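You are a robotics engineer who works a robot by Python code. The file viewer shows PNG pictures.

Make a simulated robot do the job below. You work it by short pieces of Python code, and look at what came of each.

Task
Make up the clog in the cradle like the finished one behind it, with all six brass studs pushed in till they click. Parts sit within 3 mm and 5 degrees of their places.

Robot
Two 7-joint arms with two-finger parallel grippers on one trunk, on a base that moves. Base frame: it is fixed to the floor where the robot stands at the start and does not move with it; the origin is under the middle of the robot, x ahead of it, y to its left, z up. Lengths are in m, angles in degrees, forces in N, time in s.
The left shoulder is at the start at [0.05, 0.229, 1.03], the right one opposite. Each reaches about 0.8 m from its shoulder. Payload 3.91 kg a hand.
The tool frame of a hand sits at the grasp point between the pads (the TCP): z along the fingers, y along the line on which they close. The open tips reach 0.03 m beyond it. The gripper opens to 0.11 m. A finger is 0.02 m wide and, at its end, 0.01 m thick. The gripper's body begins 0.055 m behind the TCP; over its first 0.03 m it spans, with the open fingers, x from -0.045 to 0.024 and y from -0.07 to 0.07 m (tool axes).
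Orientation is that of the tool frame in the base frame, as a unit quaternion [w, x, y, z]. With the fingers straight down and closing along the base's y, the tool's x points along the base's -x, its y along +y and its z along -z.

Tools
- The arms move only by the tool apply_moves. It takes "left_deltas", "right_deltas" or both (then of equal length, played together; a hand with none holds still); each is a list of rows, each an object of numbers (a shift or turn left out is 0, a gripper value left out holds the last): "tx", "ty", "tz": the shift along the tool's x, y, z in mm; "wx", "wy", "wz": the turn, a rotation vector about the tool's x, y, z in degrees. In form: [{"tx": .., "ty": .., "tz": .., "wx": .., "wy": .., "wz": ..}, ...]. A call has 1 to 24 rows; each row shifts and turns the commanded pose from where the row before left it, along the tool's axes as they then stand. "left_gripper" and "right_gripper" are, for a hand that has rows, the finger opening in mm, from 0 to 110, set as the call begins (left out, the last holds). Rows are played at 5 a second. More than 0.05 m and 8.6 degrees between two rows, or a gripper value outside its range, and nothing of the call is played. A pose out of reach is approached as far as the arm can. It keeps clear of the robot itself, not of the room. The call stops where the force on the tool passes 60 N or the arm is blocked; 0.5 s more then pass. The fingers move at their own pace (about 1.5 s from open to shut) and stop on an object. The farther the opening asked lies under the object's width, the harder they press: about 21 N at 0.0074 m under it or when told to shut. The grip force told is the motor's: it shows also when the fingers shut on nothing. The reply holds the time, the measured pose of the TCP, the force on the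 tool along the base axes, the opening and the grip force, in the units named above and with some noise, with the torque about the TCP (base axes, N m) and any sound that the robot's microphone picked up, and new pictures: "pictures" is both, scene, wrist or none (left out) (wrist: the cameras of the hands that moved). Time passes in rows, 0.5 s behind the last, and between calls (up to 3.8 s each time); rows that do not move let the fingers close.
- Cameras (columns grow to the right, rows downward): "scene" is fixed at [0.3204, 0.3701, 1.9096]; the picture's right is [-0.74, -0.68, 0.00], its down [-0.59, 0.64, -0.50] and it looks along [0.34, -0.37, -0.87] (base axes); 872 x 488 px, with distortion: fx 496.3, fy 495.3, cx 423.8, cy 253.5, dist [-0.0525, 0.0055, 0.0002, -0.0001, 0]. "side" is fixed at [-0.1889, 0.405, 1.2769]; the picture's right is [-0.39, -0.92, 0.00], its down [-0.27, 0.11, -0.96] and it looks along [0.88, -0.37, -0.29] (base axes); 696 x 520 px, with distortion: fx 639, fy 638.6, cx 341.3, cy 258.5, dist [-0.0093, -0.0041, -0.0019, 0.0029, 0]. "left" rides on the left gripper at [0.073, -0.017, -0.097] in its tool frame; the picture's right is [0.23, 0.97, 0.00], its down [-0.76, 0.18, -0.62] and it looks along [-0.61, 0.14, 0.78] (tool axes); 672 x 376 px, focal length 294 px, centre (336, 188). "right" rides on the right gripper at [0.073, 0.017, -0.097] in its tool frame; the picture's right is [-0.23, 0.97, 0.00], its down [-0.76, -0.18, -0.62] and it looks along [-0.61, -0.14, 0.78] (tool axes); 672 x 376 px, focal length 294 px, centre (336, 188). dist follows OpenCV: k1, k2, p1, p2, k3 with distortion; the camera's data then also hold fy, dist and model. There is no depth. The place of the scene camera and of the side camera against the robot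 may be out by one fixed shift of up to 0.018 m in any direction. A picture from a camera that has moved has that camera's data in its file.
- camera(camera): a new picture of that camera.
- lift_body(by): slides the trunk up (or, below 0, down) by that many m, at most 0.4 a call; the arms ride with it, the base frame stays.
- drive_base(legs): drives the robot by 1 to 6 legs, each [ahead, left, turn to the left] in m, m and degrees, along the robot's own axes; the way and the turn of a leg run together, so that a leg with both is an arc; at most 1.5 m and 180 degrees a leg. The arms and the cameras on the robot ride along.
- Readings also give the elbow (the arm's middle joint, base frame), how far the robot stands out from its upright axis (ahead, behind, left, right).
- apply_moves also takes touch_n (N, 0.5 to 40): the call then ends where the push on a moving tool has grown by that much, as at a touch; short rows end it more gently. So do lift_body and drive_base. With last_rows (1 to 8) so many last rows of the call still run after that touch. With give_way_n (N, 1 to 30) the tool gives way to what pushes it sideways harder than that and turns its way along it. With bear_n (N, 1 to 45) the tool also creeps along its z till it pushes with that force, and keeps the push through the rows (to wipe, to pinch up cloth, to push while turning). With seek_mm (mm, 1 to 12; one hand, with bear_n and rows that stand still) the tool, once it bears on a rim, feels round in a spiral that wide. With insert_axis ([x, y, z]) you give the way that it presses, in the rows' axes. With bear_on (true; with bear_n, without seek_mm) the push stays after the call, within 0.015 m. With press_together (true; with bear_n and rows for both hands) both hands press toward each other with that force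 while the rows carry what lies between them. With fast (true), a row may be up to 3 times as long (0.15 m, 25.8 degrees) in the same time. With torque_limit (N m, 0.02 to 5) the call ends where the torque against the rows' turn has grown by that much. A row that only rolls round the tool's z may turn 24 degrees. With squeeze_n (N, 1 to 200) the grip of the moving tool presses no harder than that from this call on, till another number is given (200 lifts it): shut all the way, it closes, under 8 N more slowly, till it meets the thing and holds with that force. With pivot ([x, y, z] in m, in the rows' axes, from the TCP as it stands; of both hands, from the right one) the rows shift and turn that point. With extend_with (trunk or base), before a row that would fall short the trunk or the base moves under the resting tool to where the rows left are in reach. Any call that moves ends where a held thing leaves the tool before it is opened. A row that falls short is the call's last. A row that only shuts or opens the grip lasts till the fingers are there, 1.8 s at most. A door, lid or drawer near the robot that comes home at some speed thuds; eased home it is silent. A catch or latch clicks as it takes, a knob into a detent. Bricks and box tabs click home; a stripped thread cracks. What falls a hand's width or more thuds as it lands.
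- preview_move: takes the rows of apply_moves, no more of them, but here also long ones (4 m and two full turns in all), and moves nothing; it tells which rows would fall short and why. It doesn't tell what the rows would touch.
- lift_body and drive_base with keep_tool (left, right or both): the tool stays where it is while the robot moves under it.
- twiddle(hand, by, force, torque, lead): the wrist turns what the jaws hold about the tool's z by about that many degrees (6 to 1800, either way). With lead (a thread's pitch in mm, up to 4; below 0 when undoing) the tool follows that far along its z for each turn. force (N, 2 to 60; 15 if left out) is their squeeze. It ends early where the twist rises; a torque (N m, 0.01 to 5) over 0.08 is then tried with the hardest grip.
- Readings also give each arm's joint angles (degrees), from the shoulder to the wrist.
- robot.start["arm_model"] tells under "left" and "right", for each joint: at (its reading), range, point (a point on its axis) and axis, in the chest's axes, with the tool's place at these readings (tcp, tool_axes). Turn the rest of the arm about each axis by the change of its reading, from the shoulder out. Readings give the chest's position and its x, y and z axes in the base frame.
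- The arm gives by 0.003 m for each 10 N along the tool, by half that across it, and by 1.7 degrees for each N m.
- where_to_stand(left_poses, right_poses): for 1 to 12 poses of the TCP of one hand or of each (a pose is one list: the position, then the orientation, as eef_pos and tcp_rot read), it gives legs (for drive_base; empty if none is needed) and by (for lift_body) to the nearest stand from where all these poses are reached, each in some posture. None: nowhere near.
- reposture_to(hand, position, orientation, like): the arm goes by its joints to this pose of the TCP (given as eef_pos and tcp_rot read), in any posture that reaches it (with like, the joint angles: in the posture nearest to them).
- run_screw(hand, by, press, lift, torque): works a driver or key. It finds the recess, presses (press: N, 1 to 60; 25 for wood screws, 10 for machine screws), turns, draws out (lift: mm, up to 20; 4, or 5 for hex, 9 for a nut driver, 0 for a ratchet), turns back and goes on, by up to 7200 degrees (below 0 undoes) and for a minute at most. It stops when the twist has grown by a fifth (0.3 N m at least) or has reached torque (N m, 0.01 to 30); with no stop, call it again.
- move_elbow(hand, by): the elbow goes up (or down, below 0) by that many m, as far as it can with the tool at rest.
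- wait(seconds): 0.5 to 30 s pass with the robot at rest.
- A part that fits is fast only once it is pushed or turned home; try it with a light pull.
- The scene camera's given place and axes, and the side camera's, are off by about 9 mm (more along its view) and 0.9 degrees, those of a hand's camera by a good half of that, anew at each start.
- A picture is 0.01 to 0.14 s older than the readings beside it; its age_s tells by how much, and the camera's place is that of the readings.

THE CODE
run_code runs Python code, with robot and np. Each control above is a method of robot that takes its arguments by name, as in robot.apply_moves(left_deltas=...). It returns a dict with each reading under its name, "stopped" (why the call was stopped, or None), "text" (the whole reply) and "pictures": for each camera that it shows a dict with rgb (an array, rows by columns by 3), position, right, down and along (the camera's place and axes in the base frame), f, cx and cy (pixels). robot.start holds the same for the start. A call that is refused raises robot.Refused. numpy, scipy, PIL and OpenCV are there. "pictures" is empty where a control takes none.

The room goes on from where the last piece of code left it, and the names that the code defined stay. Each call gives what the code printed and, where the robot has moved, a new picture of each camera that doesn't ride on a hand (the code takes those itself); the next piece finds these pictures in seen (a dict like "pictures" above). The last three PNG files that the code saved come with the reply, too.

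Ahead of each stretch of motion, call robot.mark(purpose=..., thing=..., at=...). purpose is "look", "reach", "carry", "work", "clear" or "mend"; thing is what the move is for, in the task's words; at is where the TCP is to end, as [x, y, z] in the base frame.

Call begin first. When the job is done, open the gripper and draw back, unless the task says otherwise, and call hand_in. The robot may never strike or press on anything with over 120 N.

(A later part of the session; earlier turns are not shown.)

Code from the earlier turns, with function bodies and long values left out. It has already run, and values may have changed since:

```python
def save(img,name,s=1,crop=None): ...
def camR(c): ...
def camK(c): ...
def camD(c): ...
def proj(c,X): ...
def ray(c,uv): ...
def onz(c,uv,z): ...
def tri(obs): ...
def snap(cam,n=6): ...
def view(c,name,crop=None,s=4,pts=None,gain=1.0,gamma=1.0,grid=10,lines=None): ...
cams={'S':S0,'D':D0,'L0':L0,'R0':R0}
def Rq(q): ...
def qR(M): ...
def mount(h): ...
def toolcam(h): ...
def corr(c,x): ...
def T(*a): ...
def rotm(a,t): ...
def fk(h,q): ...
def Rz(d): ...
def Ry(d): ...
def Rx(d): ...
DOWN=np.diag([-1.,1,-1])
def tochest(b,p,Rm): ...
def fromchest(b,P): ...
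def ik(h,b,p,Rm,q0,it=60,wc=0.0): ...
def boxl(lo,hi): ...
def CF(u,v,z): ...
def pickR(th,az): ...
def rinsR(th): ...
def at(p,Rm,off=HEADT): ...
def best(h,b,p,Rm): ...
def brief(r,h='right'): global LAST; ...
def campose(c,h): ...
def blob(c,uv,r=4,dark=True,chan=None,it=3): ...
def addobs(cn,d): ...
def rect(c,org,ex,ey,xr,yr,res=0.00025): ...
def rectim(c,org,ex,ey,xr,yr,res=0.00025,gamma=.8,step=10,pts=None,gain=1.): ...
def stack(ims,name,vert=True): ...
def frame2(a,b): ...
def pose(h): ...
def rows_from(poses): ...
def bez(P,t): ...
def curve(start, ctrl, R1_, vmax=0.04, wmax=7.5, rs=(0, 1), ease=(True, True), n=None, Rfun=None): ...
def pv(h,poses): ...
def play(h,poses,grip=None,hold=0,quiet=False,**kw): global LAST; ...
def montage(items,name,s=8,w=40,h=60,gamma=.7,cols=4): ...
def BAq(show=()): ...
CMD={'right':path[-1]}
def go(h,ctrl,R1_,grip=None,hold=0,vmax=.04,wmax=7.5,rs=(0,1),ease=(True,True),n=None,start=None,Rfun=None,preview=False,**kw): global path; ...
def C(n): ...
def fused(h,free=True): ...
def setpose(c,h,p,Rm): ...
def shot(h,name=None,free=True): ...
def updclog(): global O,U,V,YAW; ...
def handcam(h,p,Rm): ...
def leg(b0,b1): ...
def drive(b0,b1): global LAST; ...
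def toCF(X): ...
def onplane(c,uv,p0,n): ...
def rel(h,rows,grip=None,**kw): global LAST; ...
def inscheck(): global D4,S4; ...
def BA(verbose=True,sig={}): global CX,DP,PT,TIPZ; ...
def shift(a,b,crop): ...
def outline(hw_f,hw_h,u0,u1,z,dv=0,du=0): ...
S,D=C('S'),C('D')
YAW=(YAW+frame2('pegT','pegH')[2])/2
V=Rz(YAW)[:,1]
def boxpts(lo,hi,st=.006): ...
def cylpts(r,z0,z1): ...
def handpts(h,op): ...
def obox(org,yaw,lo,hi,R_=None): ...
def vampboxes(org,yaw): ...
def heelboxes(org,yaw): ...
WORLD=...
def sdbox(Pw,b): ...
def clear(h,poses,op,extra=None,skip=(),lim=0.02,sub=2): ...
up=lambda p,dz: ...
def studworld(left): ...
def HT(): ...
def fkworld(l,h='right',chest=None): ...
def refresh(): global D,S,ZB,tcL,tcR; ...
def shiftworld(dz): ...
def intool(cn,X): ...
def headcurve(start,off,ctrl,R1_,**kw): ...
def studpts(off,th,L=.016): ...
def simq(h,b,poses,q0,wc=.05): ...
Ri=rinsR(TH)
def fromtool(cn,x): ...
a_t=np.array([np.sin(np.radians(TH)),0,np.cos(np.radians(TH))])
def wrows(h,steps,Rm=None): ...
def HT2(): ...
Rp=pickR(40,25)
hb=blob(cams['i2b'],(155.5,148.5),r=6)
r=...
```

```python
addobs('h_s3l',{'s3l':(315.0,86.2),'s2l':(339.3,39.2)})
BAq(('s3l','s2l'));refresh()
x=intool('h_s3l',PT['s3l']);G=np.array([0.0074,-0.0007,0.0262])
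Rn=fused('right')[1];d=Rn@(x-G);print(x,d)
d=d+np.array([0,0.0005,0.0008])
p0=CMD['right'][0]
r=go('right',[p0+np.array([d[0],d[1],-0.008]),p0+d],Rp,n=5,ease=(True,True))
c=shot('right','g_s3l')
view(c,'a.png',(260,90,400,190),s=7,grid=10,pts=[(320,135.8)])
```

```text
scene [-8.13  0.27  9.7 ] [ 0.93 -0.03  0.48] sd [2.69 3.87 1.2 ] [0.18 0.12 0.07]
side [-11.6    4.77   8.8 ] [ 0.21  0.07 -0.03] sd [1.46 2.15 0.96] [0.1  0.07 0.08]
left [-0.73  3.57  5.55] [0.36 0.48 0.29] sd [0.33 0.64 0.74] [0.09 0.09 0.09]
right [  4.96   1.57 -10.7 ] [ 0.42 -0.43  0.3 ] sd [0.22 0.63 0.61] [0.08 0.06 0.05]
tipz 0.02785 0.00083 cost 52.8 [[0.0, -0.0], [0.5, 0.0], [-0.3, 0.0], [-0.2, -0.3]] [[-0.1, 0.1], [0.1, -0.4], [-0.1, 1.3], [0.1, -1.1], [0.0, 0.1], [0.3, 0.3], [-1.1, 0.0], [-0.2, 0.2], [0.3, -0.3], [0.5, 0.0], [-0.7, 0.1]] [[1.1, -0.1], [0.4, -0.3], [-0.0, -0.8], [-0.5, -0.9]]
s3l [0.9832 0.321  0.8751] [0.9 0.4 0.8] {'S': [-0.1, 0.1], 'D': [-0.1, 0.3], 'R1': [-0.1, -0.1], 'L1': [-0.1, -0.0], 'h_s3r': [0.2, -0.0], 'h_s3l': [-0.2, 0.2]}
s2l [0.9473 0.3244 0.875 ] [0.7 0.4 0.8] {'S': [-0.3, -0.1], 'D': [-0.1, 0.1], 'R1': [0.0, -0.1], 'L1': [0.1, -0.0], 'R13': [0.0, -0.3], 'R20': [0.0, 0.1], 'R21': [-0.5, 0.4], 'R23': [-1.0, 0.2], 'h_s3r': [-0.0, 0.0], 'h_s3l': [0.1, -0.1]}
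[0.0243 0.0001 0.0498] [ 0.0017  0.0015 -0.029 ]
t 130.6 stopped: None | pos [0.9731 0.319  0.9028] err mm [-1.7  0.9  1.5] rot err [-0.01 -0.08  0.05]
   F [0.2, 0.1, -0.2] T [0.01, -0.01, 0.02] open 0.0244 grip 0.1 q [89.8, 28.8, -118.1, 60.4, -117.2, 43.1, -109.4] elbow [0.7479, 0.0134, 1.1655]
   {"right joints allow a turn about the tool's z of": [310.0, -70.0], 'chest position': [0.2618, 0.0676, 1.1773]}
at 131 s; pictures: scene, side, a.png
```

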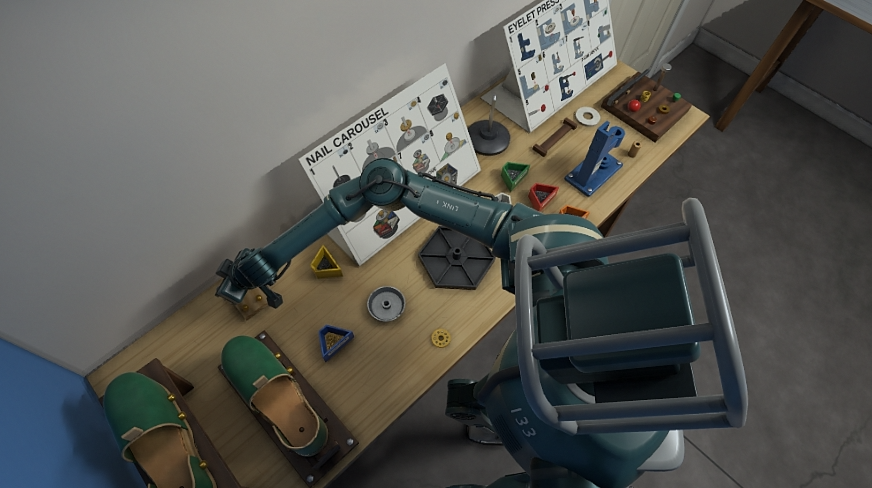

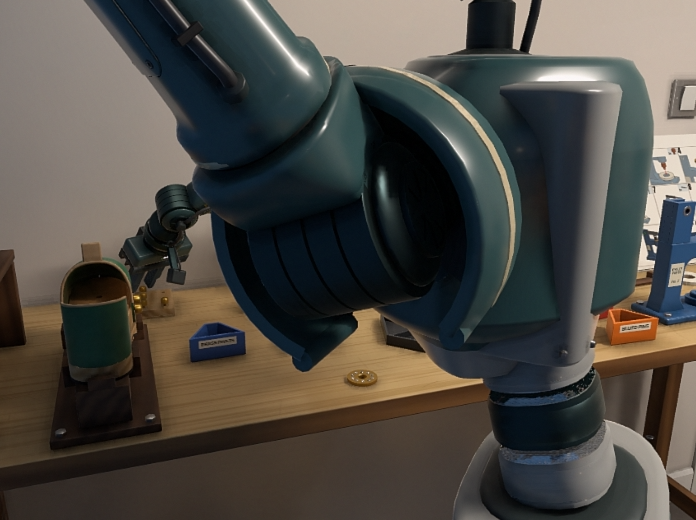

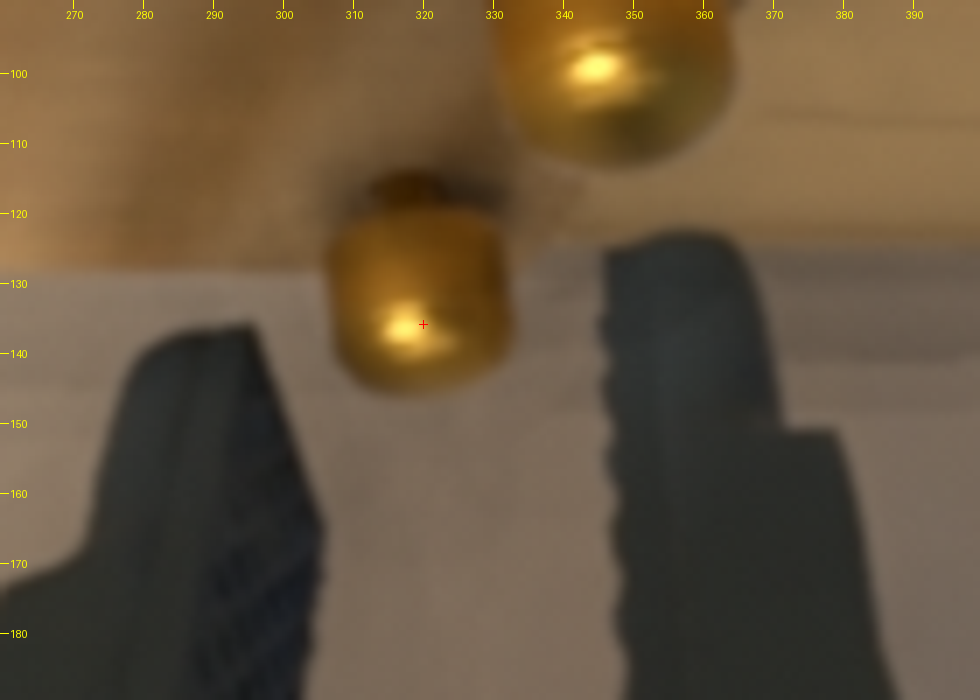

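```python
p0=CMD['right'][0]
r=go('right',[p0+[0,0,-0.0019]],Rp,n=1)
c=shot('right','g_s3l')
view(c,'a.png',(260,90,400,190),s=6,grid=10,pts=[(320,135.8)])
def brass(c,uv,r=17):
    img=c['rgb'].astype(float);g=(img[...,0]-img[...,2])/(img[...,0]+img[...,2]+1)
    yy,xx=np.mgrid[:g.shape[0],:g.shape[1]];m=(np.hypot(xx-uv[0],yy-uv[1])<r)&(g>0.62)
    return xx[m].mean(),yy[m].mean(),m.sum()
print(brass(c,(320,136)),brass(cams['g_s3r'],(320,136)))
```

```text
t 131.2 stopped: None | pos [0.9748 0.3192 0.9014] err mm [-0.   1.1  2. ] rot err [ 0.08 -0.15 -0.02]
   F [-0.3, 0.2, -0.3] T [-0.02, 0.0, 0.03] open 0.0244 grip 0.1 q [89.5, 28.5, -118.1, 60.0, -117.2, 43.0, -109.4] elbow [0.7471, 0.0162, 1.1629]
   {"right joints allow a turn about the tool's z of": [310.0, -70.0], 'chest position': [0.2618, 0.0675, 1.1773]}
(np.float64(317.8502415458937), np.float64(131.8599033816425), np.int64(414)) (np.float64(319.58597285067873), np.float64(133.02488687782807), np.int64(442))
at 131 s; pictures: scene, side, a.png
```

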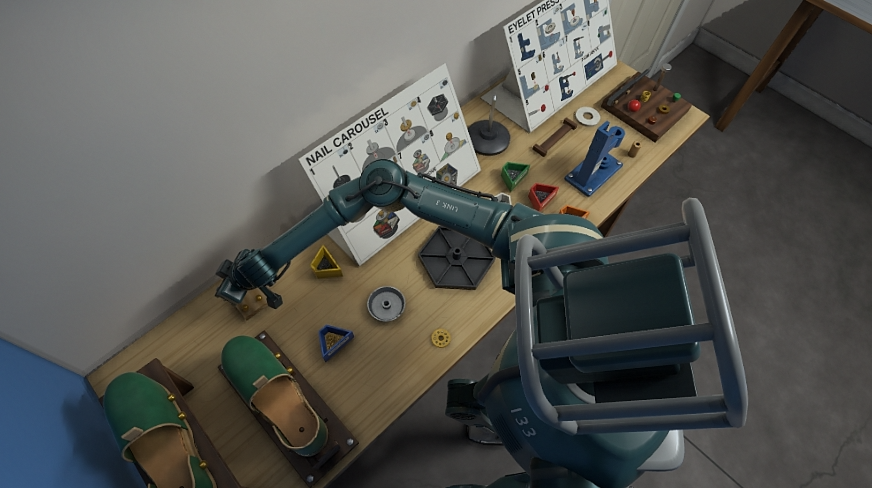

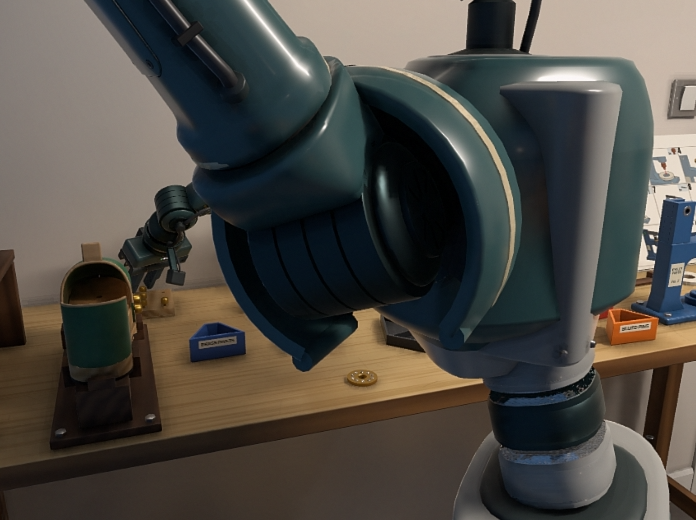

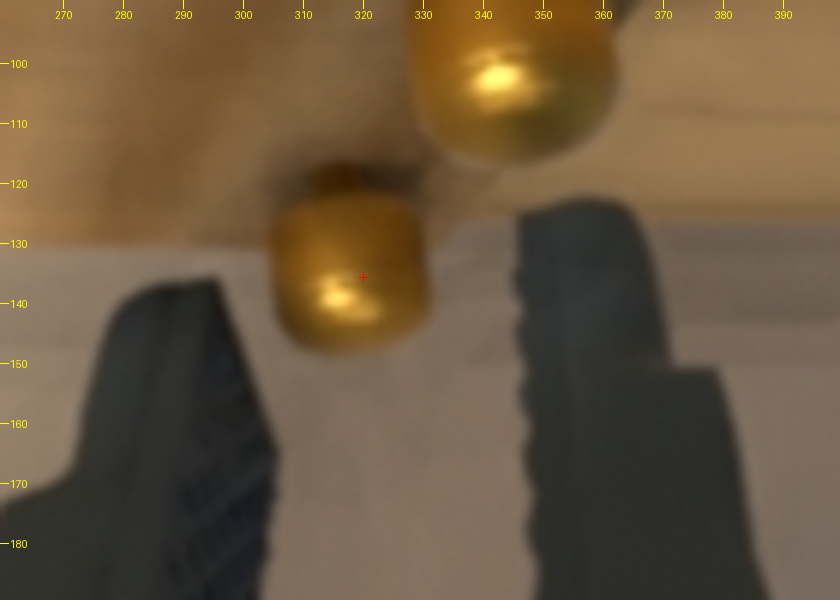

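```python
p0=CMD['right'][0]
r=go('right',[p0+Rp@np.array([0,-0.0007,0])+[0,0,-0.0004]],Rp,n=1,grip=0,hold=2)
c=shot('right','g_s3l2')
view(c,'a.png',(260,90,400,190),s=6,grid=10,pts=[(320,135.8)])
off=np.array([0.0073,-0.0005,0.0272])
CMD['right']=(fused('right',False)[0],Rp)
h0=CMD['right'][0]+Rp@off;print(h0)
u=-0.114;ZH=0.9437
studworld(['s1r','s1l','s2l'])
lift=headcurve(CMD['right'],off,[up(h0,.026)],Rp,n=4,ease=(True,False))
tr=headcurve(lift[-1],off,[up(h0,.08),CF(.07,-.17,.975),CF(u-.01,-.135,ZH+.006),CF(u,-.068,ZH)],Ri,vmax=.042,wmax=8.4,rs=(0.05,.93),ease=(False,True))
path=lift+tr[1:];print(len(path)-1)
WORLD['in']=[obox(CF(uu,-.05,.9437),YAW,(-.007,-.006,-.007),(.007,.006,.007)) for uu in(.0197,-.0204)]
clear('right',path,12.6,extra=studpts(off,40));pv('right',path)
```

```text
t 132.4 stopped: None | pos [0.9744 0.3183 0.9006] err mm [-0.7  0.8  1.6] rot err [ 0.06 -0.24  0.04]
   F [0.0, 1.3, 1.2] T [0.03, 0.01, 0.04] open 0.0124 grip 21.4 q [89.5, 28.6, -118.1, 60.0, -117.3, 42.8, -109.4] elbow [0.7506, 0.0186, 1.1644]
   {"right joints allow a turn about the tool's z of": [310.0, -70.0], 'chest position': [0.2616, 0.0675, 1.1773]}
[0.9847 0.3224 0.8751]
23
clearance mm (row): {'fing-block': (np.float64(10.6), 0.0), 'fing-studs': (np.float64(11.8), 0.0), 'load-bench': (np.float64(3.4), 0.0), 'load-block': (np.float64(-5.8), 1.0), 'load-sole': (np.float64(10.7), 23.0), 'load-heel': (np.float64(8.9), 23.0)}
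23 rows; every row is in reach
at 132 s; pictures: scene, side, a.png
```

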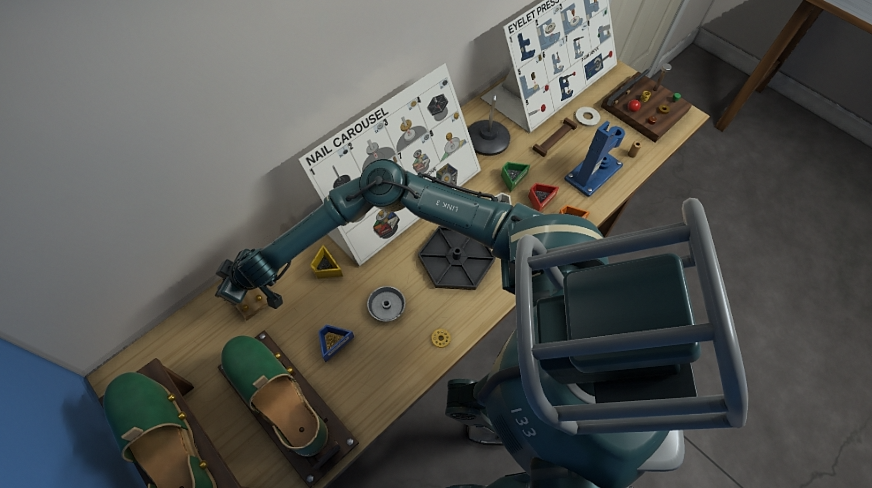

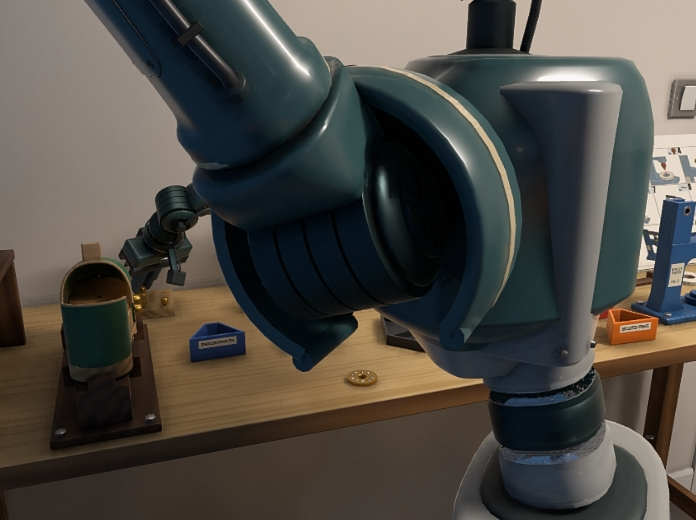

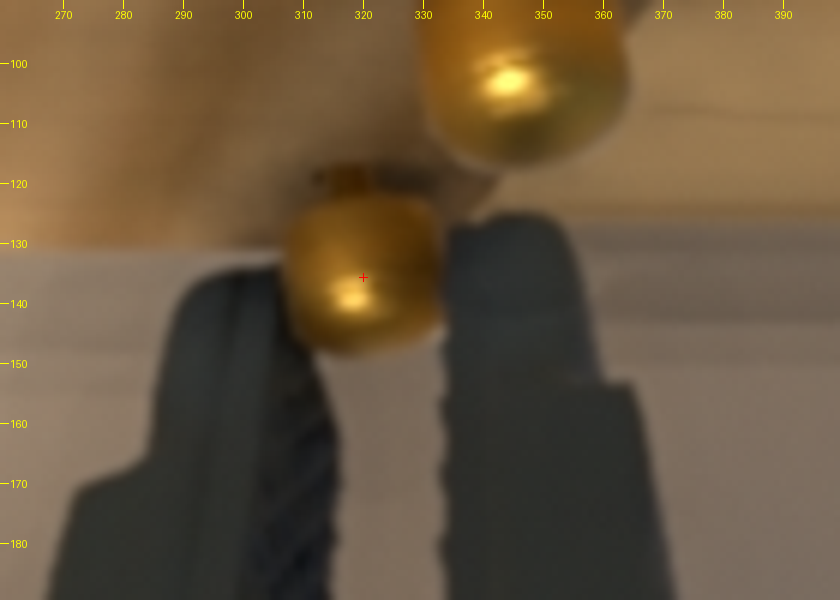

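```python
robot.mark(purpose='carry',thing='third brass stud, to the right hole of the heel piece',at=[round(float(x),4) for x in at(CF(u,-.042,ZH),Ri,off)])
r=play('right',path);CMD['right']=path[-1]
c=shot('right','i3')
view(c,'a.png',(260,60,400,170),s=7,grid=10,gamma=.8)
s_=snap('side',12)
im=rectim(dict(D,rgb=s_['rgb']),CF(u,0,0),-V,[0,0,1],(0.02,0.09),(0.91,0.98),res=0.0001,step=5,gamma=.7);im.save('b.png')
view(c,'c.png',s=1.8,grid=50)
```

```text
t 137.5 stopped: None | pos [0.6054 0.3128 0.954 ] err mm [-0.2 -2.  -1.6] rot err [ 0.03 -0.22  0.15]
   F [-0.6, 0.2, -0.3] T [0.03, -0.02, -0.02] open 0.0124 grip 20.9 q [71.4, 46.6, -92.8, 129.3, -149.4, 50.1, 55.0] elbow [0.7505, -0.0871, 1.1054]
   {"right joints allow a turn about the tool's z of": [190.0, -260.0], 'chest position': [0.2622, 0.0658, 1.1787]}
at 137 s; pictures: scene, side, a.png, b.png, c.png
```

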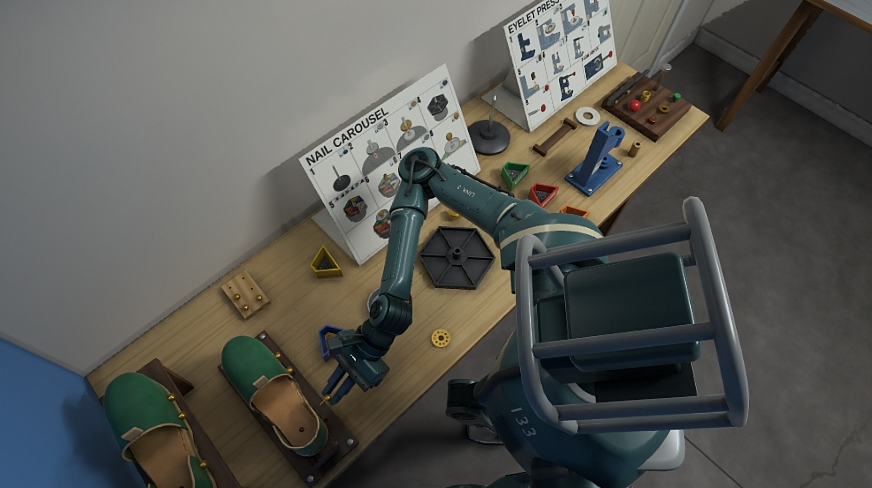

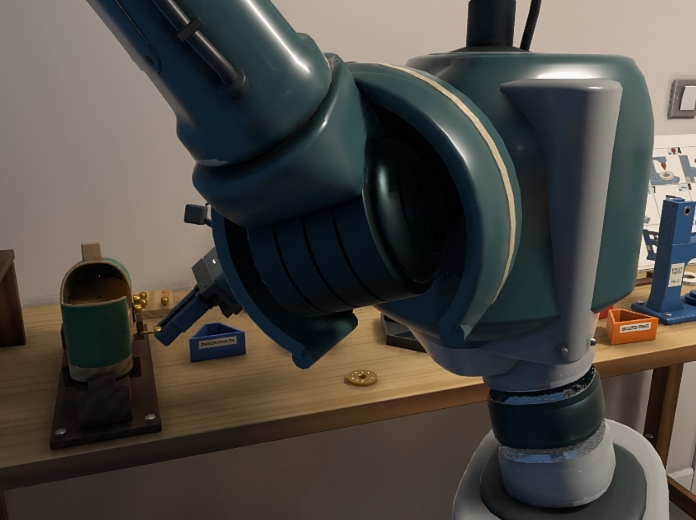

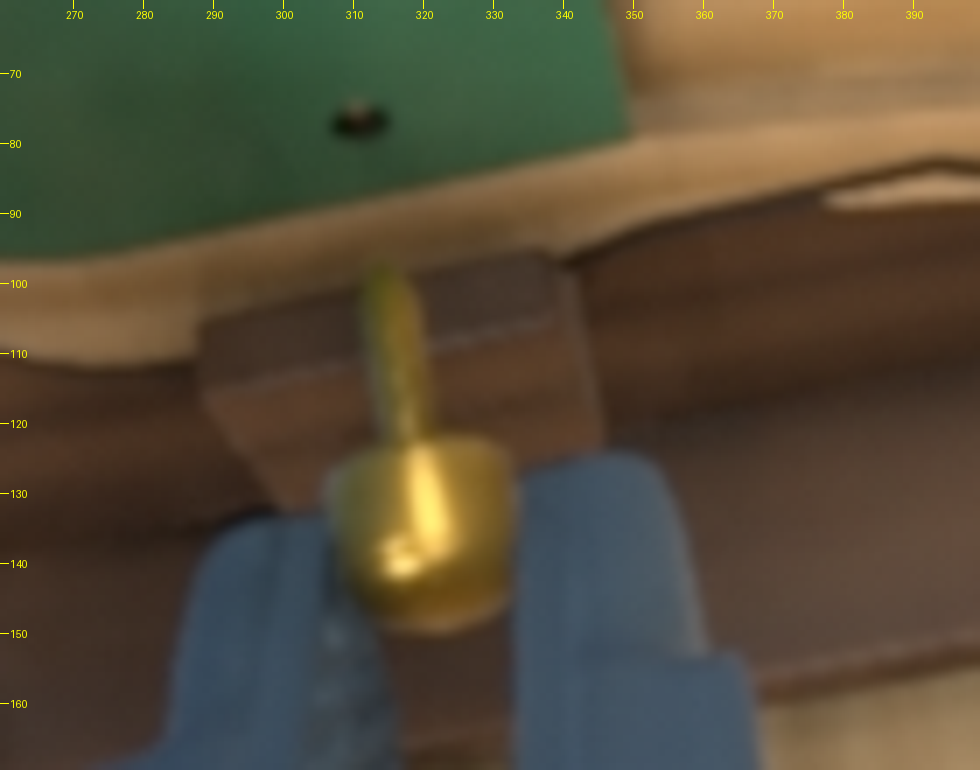

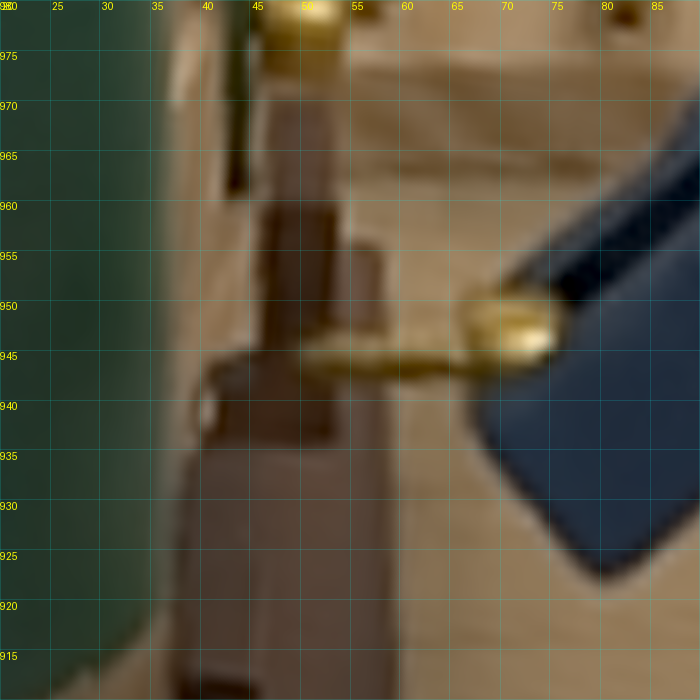

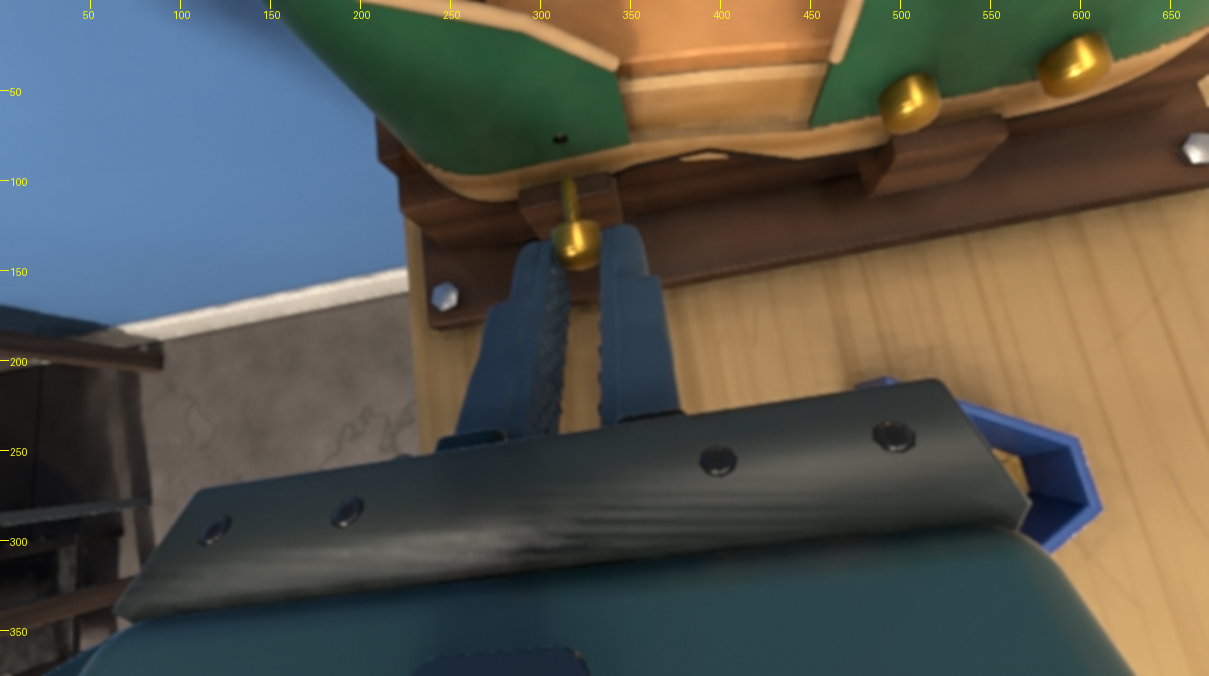

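```python
cn='i3';hb=blob(cams[cn],(310.8,76.7),r=6);print(hb)
for z in (0.9425,0.9437):
    print('hole',toCF(onz(C(cn),(310.8,76.7),z)),'tip',toCF(onz(C(cn),(314.3,97),z)),'head',toCF(onz(C(cn),(319.9,135.5),z)))
print(toCF(fromtool(cn,off)),toCF(fromtool(cn,off+a_t*0.021)))
print('stud2 head',toCF(onz(C(cn),(504.5,57),0.9437)),'stud1',toCF(onz(C(cn),(596.5,36),0.9437)))
print(tri([(C('i3'),(310.8,76.7)),(C('i2b'),(155.0,149.0))])[0], toCF(tri([(C('i3'),(310.8,76.7)),(C('i2b'),(155.0,149.0))])[0]))
print(toCF(tri([(C('i3'),(504.5,57)),(C('i2b'),(320.3,137))])[0]),toCF(tri([(C('i3'),(596.5,36)),(C('i2b'),(400,120.5))])[0]))
```

```text
(310.75, 77.56)
hole [-0.1148 -0.0359  0.9425] tip [-0.1144 -0.0479  0.9425] head [-0.1142 -0.0695  0.9425]
hole [-0.1146 -0.0367  0.9437] tip [-0.1142 -0.0486  0.9437] head [-0.114  -0.07    0.9437]
[-0.1141 -0.0693  0.9424] [-0.1141 -0.0483  0.9424]
stud2 head [-0.0205 -0.0491  0.9437] stud1 [ 0.0197 -0.0486  0.9437]
[0.6083 0.372  0.9424] [-0.1147 -0.0363  0.9424]
[-0.0205 -0.0492  0.9435] [ 0.0196 -0.0489  0.9437]
at 137 s; pictures: none, as the robot has not moved
```

```python
robot.mark(purpose='work',thing='third brass stud, push in till it clicks',at=[round(float(x),4) for x in at(CF(u,-.041,ZH),Ri,off)])
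r=rel('right',wrows('right',[(-0.3,4,-0.3),(-0.3,4,-0.3),(0,3,0)]+[(0,2.5,0)]*6+[(0,1.5,0)]*3+[(0,1,0)]*9),touch_n=11)
c=shot('right','i3b',False)
view(c,'a.png',(260,80,400,190),s=6,grid=10,gamma=.8)
s_=snap('side',12)
im=rectim(dict(D,rgb=s_['rgb']),CF(u,0,0),-V,[0,0,1],(0.02,0.09),(0.91,0.98),res=0.0001,step=5,gamma=.7);im.save('b.png')
```

```text
t 141.5 stopped: stopped in row 18 (right hand): the force on the tool changed by as much as was asked; the commanded pose now lies on the row's line, as far along as the tool got | pos [0.6068 0.3433 0.9532] CF [-0.1143 -0.0651  0.9532]
   F [-1.1, -2.6, 0.1] T [-0.08, 0.01, 0.05] open 0.0124 grip 20.9 q [71.8, 41.2, -91.7, 123.6, -147.3, 50.2, 53.6]
   {'chest position': [0.262, 0.0656, 1.1787], 'heard': 'snap'}
at 142 s; pictures: scene, side, a.png, b.png
```

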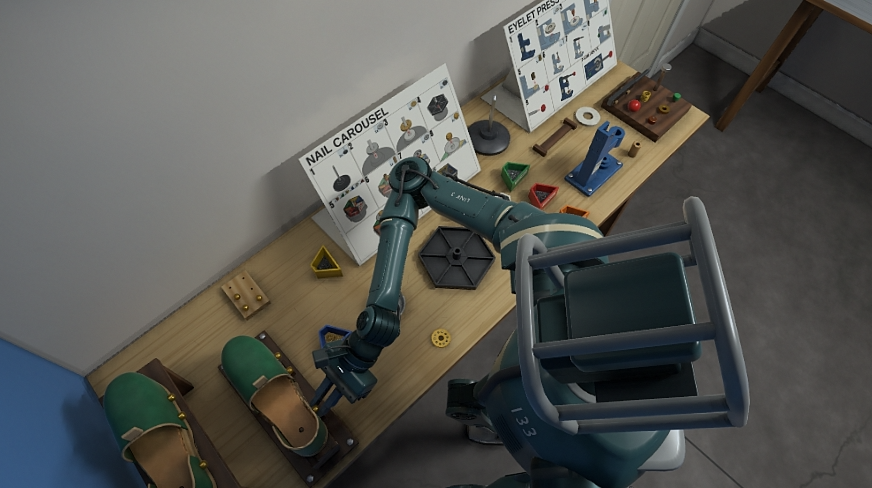

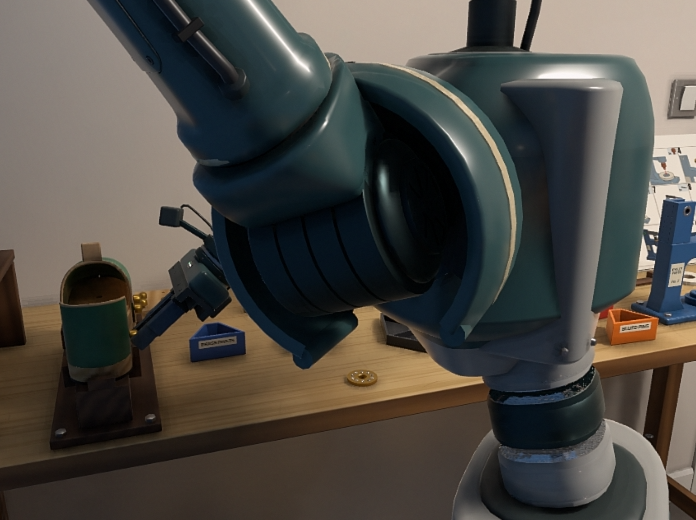

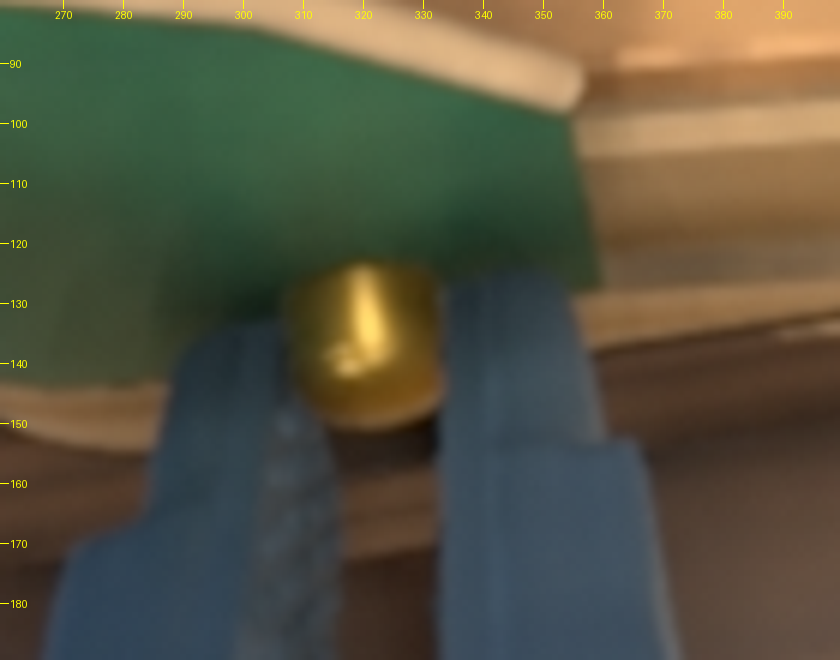

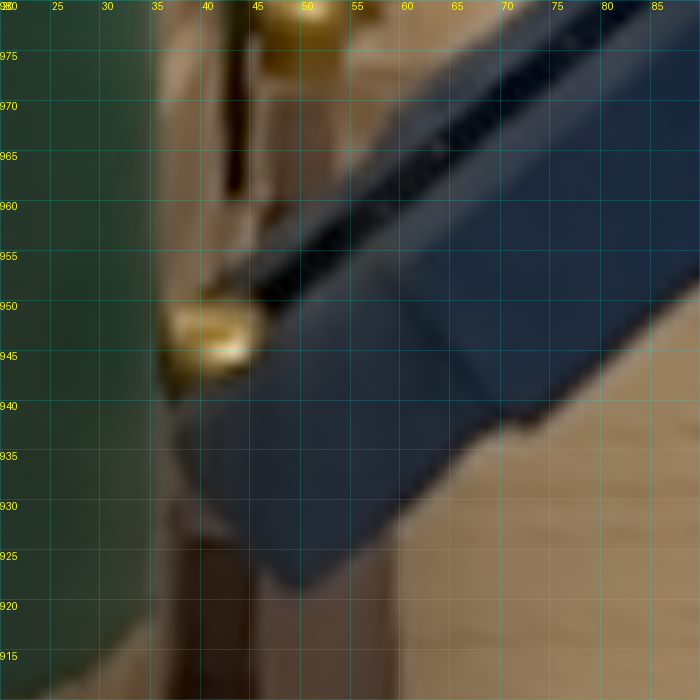

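```python
s_=snap('side',16);p,Rm=fused('right',False)
im=rectim(dict(D,rgb=s_['rgb']),p,Rm[:,0],-Rm[:,2],(-0.08,0.12),(-0.04,0.16),res=0.0002,step=10,gamma=.6);im.save('a.png')
print(mount('right'),mount('left'))
view(s_,'b.png',(0,150,260,400),s=4,grid=20,gamma=.7)
sc=snap('scene',8);view(sc,'c.png',(80,320,380,488),s=4,grid=20,gamma=.8)
```

```text
(array([ 0.073,  0.017, -0.097]), array([[-0.2271,  0.9739,  0.    ],
       [-0.7617, -0.1776, -0.6231],
       [-0.6068, -0.1415,  0.7821]])) (array([ 0.073, -0.017, -0.097]), array([[ 0.2271,  0.9739, -0.    ],
       [-0.7617,  0.1776, -0.6231],
       [-0.6068,  0.1415,  0.7821]]))
at 142 s; pictures: a.png, b.png, c.png
```

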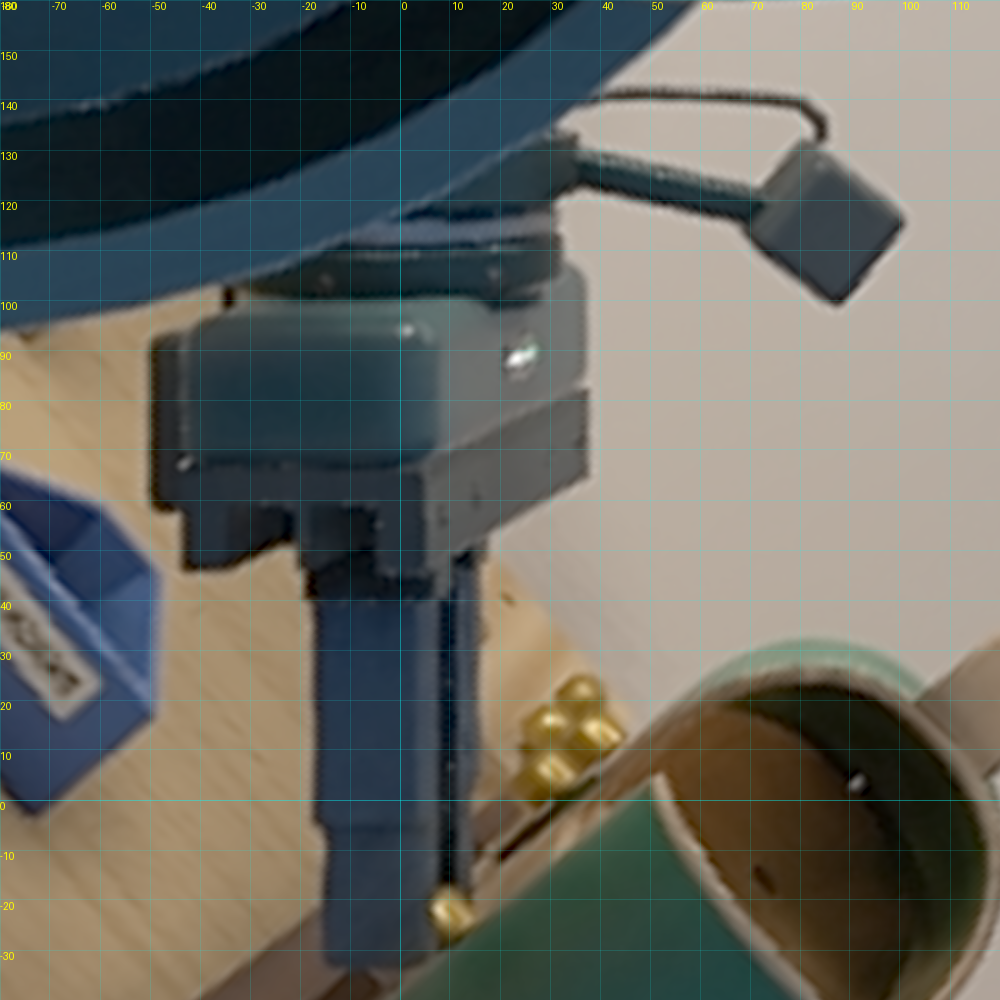

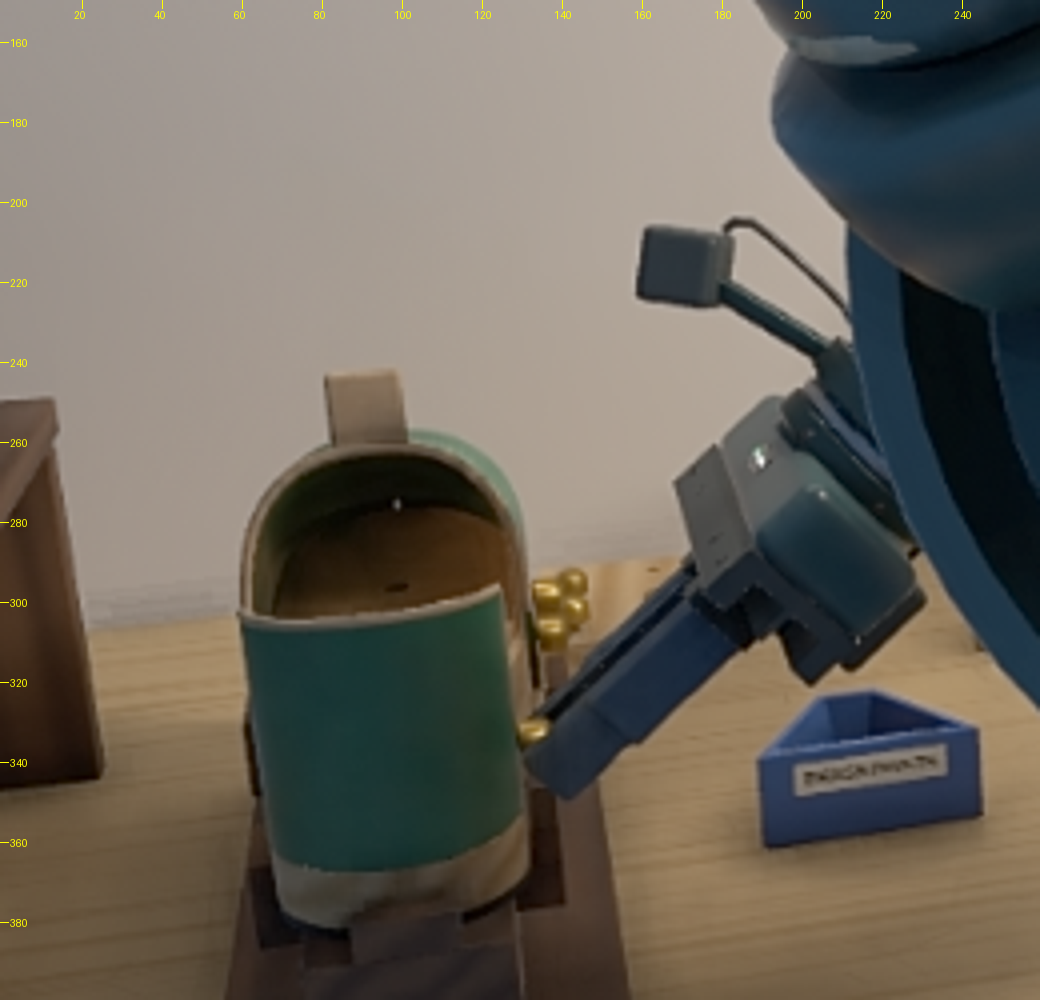

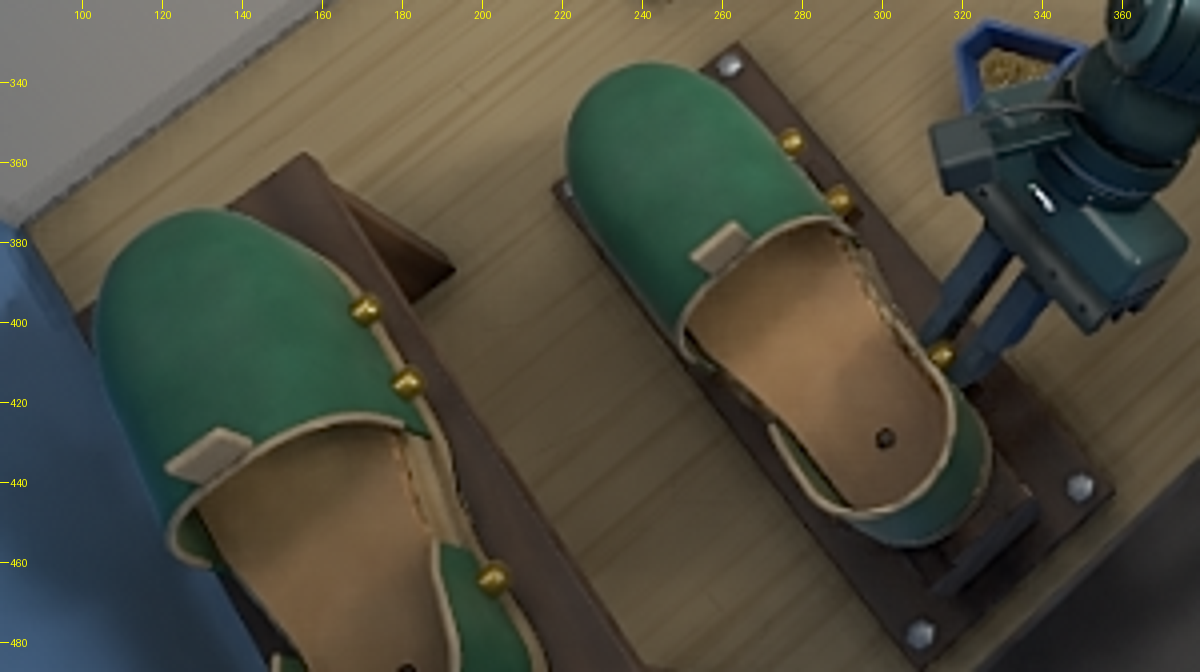

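```python
LI=Rz(YAW+90)@DOWN
offL=np.array([0.0075,0,0.023])
holesL={'front':(0.0197,0.047),'rear':(-0.0204,0.047),'heel':(-0.1147,0.038)}
insP=[(at(CF(uu,vv+dv,0.9435+dz),LI,offL),LI) for uu,vv in holesL.values() for dv,dz in((0.005,0),(0.025,0),(0.025,0.12))]
import itertools,time
def best(h,b,p,Rm,seeds):
    out=None
    for q0 in seeds:
        q,err,mg,pts=ik(h,b,p,Rm,q0,it=40,wc=.08)
        if err<1e-3 and (out is None or mg>out[1]): out=(q,mg,pts[3])
    return out
t0=time.time()
for b in [(0.262,0.067,41.4,1.18),(0.262,0.067,55,1.18),(0.262,0.067,70,1.18),(0.262,0.067,85,1.18),(0.275,0.12,55,1.18),(0.275,0.15,41,1.18),(0.275,0.15,65,1.18),(0.275,0.15,80,1.18),(0.275,0.15,65,1.26),(0.275,0.2,41,1.18)]:
    for nm,seeds in(('same',[[85,30,-95,60,-90,90,-160]]),('flip',[[85,30,-95,60,90,-90,10]])):
        rs_=[best('right',b,*insP[i],seeds) for i in(1,2,6)]
        print(b,nm,[None if x is None else (np.round(x[0]).astype(int).tolist(),round(x[1])) for x in rs_])
print(time.time()-t0)
```

```text
(0.262, 0.067, 41.4, 1.18) same [None, None, ([90, -4, -95, 57, -87, 86, -164], 8)]
(0.262, 0.067, 41.4, 1.18) flip [None, None, ([88, -4, -92, 57, 89, -88, 16], 19)]
(0.262, 0.067, 55, 1.18) same [None, None, ([91, 19, -96, 77, -88, 85, -152], 20)]
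(0.262, 0.067, 55, 1.18) flip [([88, 18, -90, 49, 89, -88, 0], 27), ([100, 16, -91, 45, 95, -98, -2], 17), ([89, 19, -93, 77, 90, -87, 28], 28)]
(0.262, 0.067, 70, 1.18) same [([90, 46, -94, 74, -89, 86, -169], 3), ([103, 45, -94, 71, -83, 98, -170], 2), ([91, 42, -96, 95, -90, 85, -143], 29)]
(0.262, 0.067, 70, 1.18) flip [([88, 46, -91, 74, 89, -87, 11], 28), ([103, 45, -94, 71, 97, -98, 10], 17), ([89, 43, -93, 95, 89, -86, 37], 29)]
(0.262, 0.067, 85, 1.18) same [([87, 73, -91, 90, -91, 87, -164], 8), ([105, 71, -92, 87, -86, 102, -164], 8), ([89, 67, -93, 110, -92, 86, -138], 29)]
(0.262, 0.067, 85, 1.18) flip [([86, 73, -89, 90, 89, -87, 16], 28), ([104, 71, -91, 87, 94, -103, 16], 12), ([87, 67, -91, 110, 88, -87, 42], 28)]
(0.275, 0.12, 55, 1.18) same [([90, 30, -95, 71, -88, 86, -170], 2), ([102, 29, -93, 68, -81, 96, -171], 1), ([92, 27, -97, 94, -89, 84, -144], 28)]
(0.275, 0.12, 55, 1.18) flip [([88, 30, -92, 71, 90, -87, 10], 28), ([102, 29, -93, 68, 99, -97, 9], 18), ([90, 27, -94, 94, 90, -86, 36], 29)]
(0.275, 0.15, 41, 1.18) same [None, None, ([92, 11, -97, 86, -88, 84, -151], 21)]
(0.275, 0.15, 41, 1.18) flip [([88, 12, -91, 59, 89, -88, 3], 27), ([101, 10, -91, 56, 98, -97, 1], 18), ([90, 12, -94, 86, 90, -86, 29], 29)]
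(0.275, 0.15, 65, 1.18) same [([90, 53, -94, 92, -90, 86, -162], 10), ([105, 51, -94, 89, -81, 98, -163], 9), ([91, 46, -96, 111, -91, 85, -136], 30)]
(0.275, 0.15, 65, 1.18) flip [([88, 53, -92, 92, 89, -87, 18], 28), ([105, 51, -94, 89, 99, -98, 17], 17), ([90, 46, -94, 111, 88, -86, 44], 29)]
(0.275, 0.15, 80, 1.18) same [([86, 79, -90, 106, -92, 87, -159], 13), ([104, 77, -89, 103, -83, 104, -159], 11), ([88, 70, -93, 125, -93, 87, -131], 19)]
(0.275, 0.15, 80, 1.18) flip [([85, 79, -89, 106, 88, -87, 21], 28), ([104, 77, -89, 103, 97, -104, 21], 11), ([87, 70, -91, 125, 87, -87, 49], 19)]
(0.275, 0.15, 65, 1.26) same [([81, 51, -96, 89, -95, 77, -163], 9), ([95, 53, -94, 92, -87, 90, -162], 10), ([82, 45, -99, 108, -100, 78, -136], 36)]
(0.275, 0.15, 65, 1.26) flip [([78, 51, -92, 89, 83, -79, 17], 36), ([94, 53, -92, 92, 92, -91, 18], 24), ([79, 45, -95, 108, 78, -80, 43], 35)]
(0.275, 0.2, 41, 1.18) same [None, None, ([92, 20, -97, 99, -89, 83, -146], 26)]
(0.275, 0.2, 41, 1.18) flip [([89, 22, -93, 75, 90, -87, 8], 28), ([103, 21, -92, 72, 101, -96, 6], 19), ([91, 20, -95, 99, 90, -85, 34], 30)]
2.226592540740967
at 142 s; pictures: none, as the robot has not moved
```

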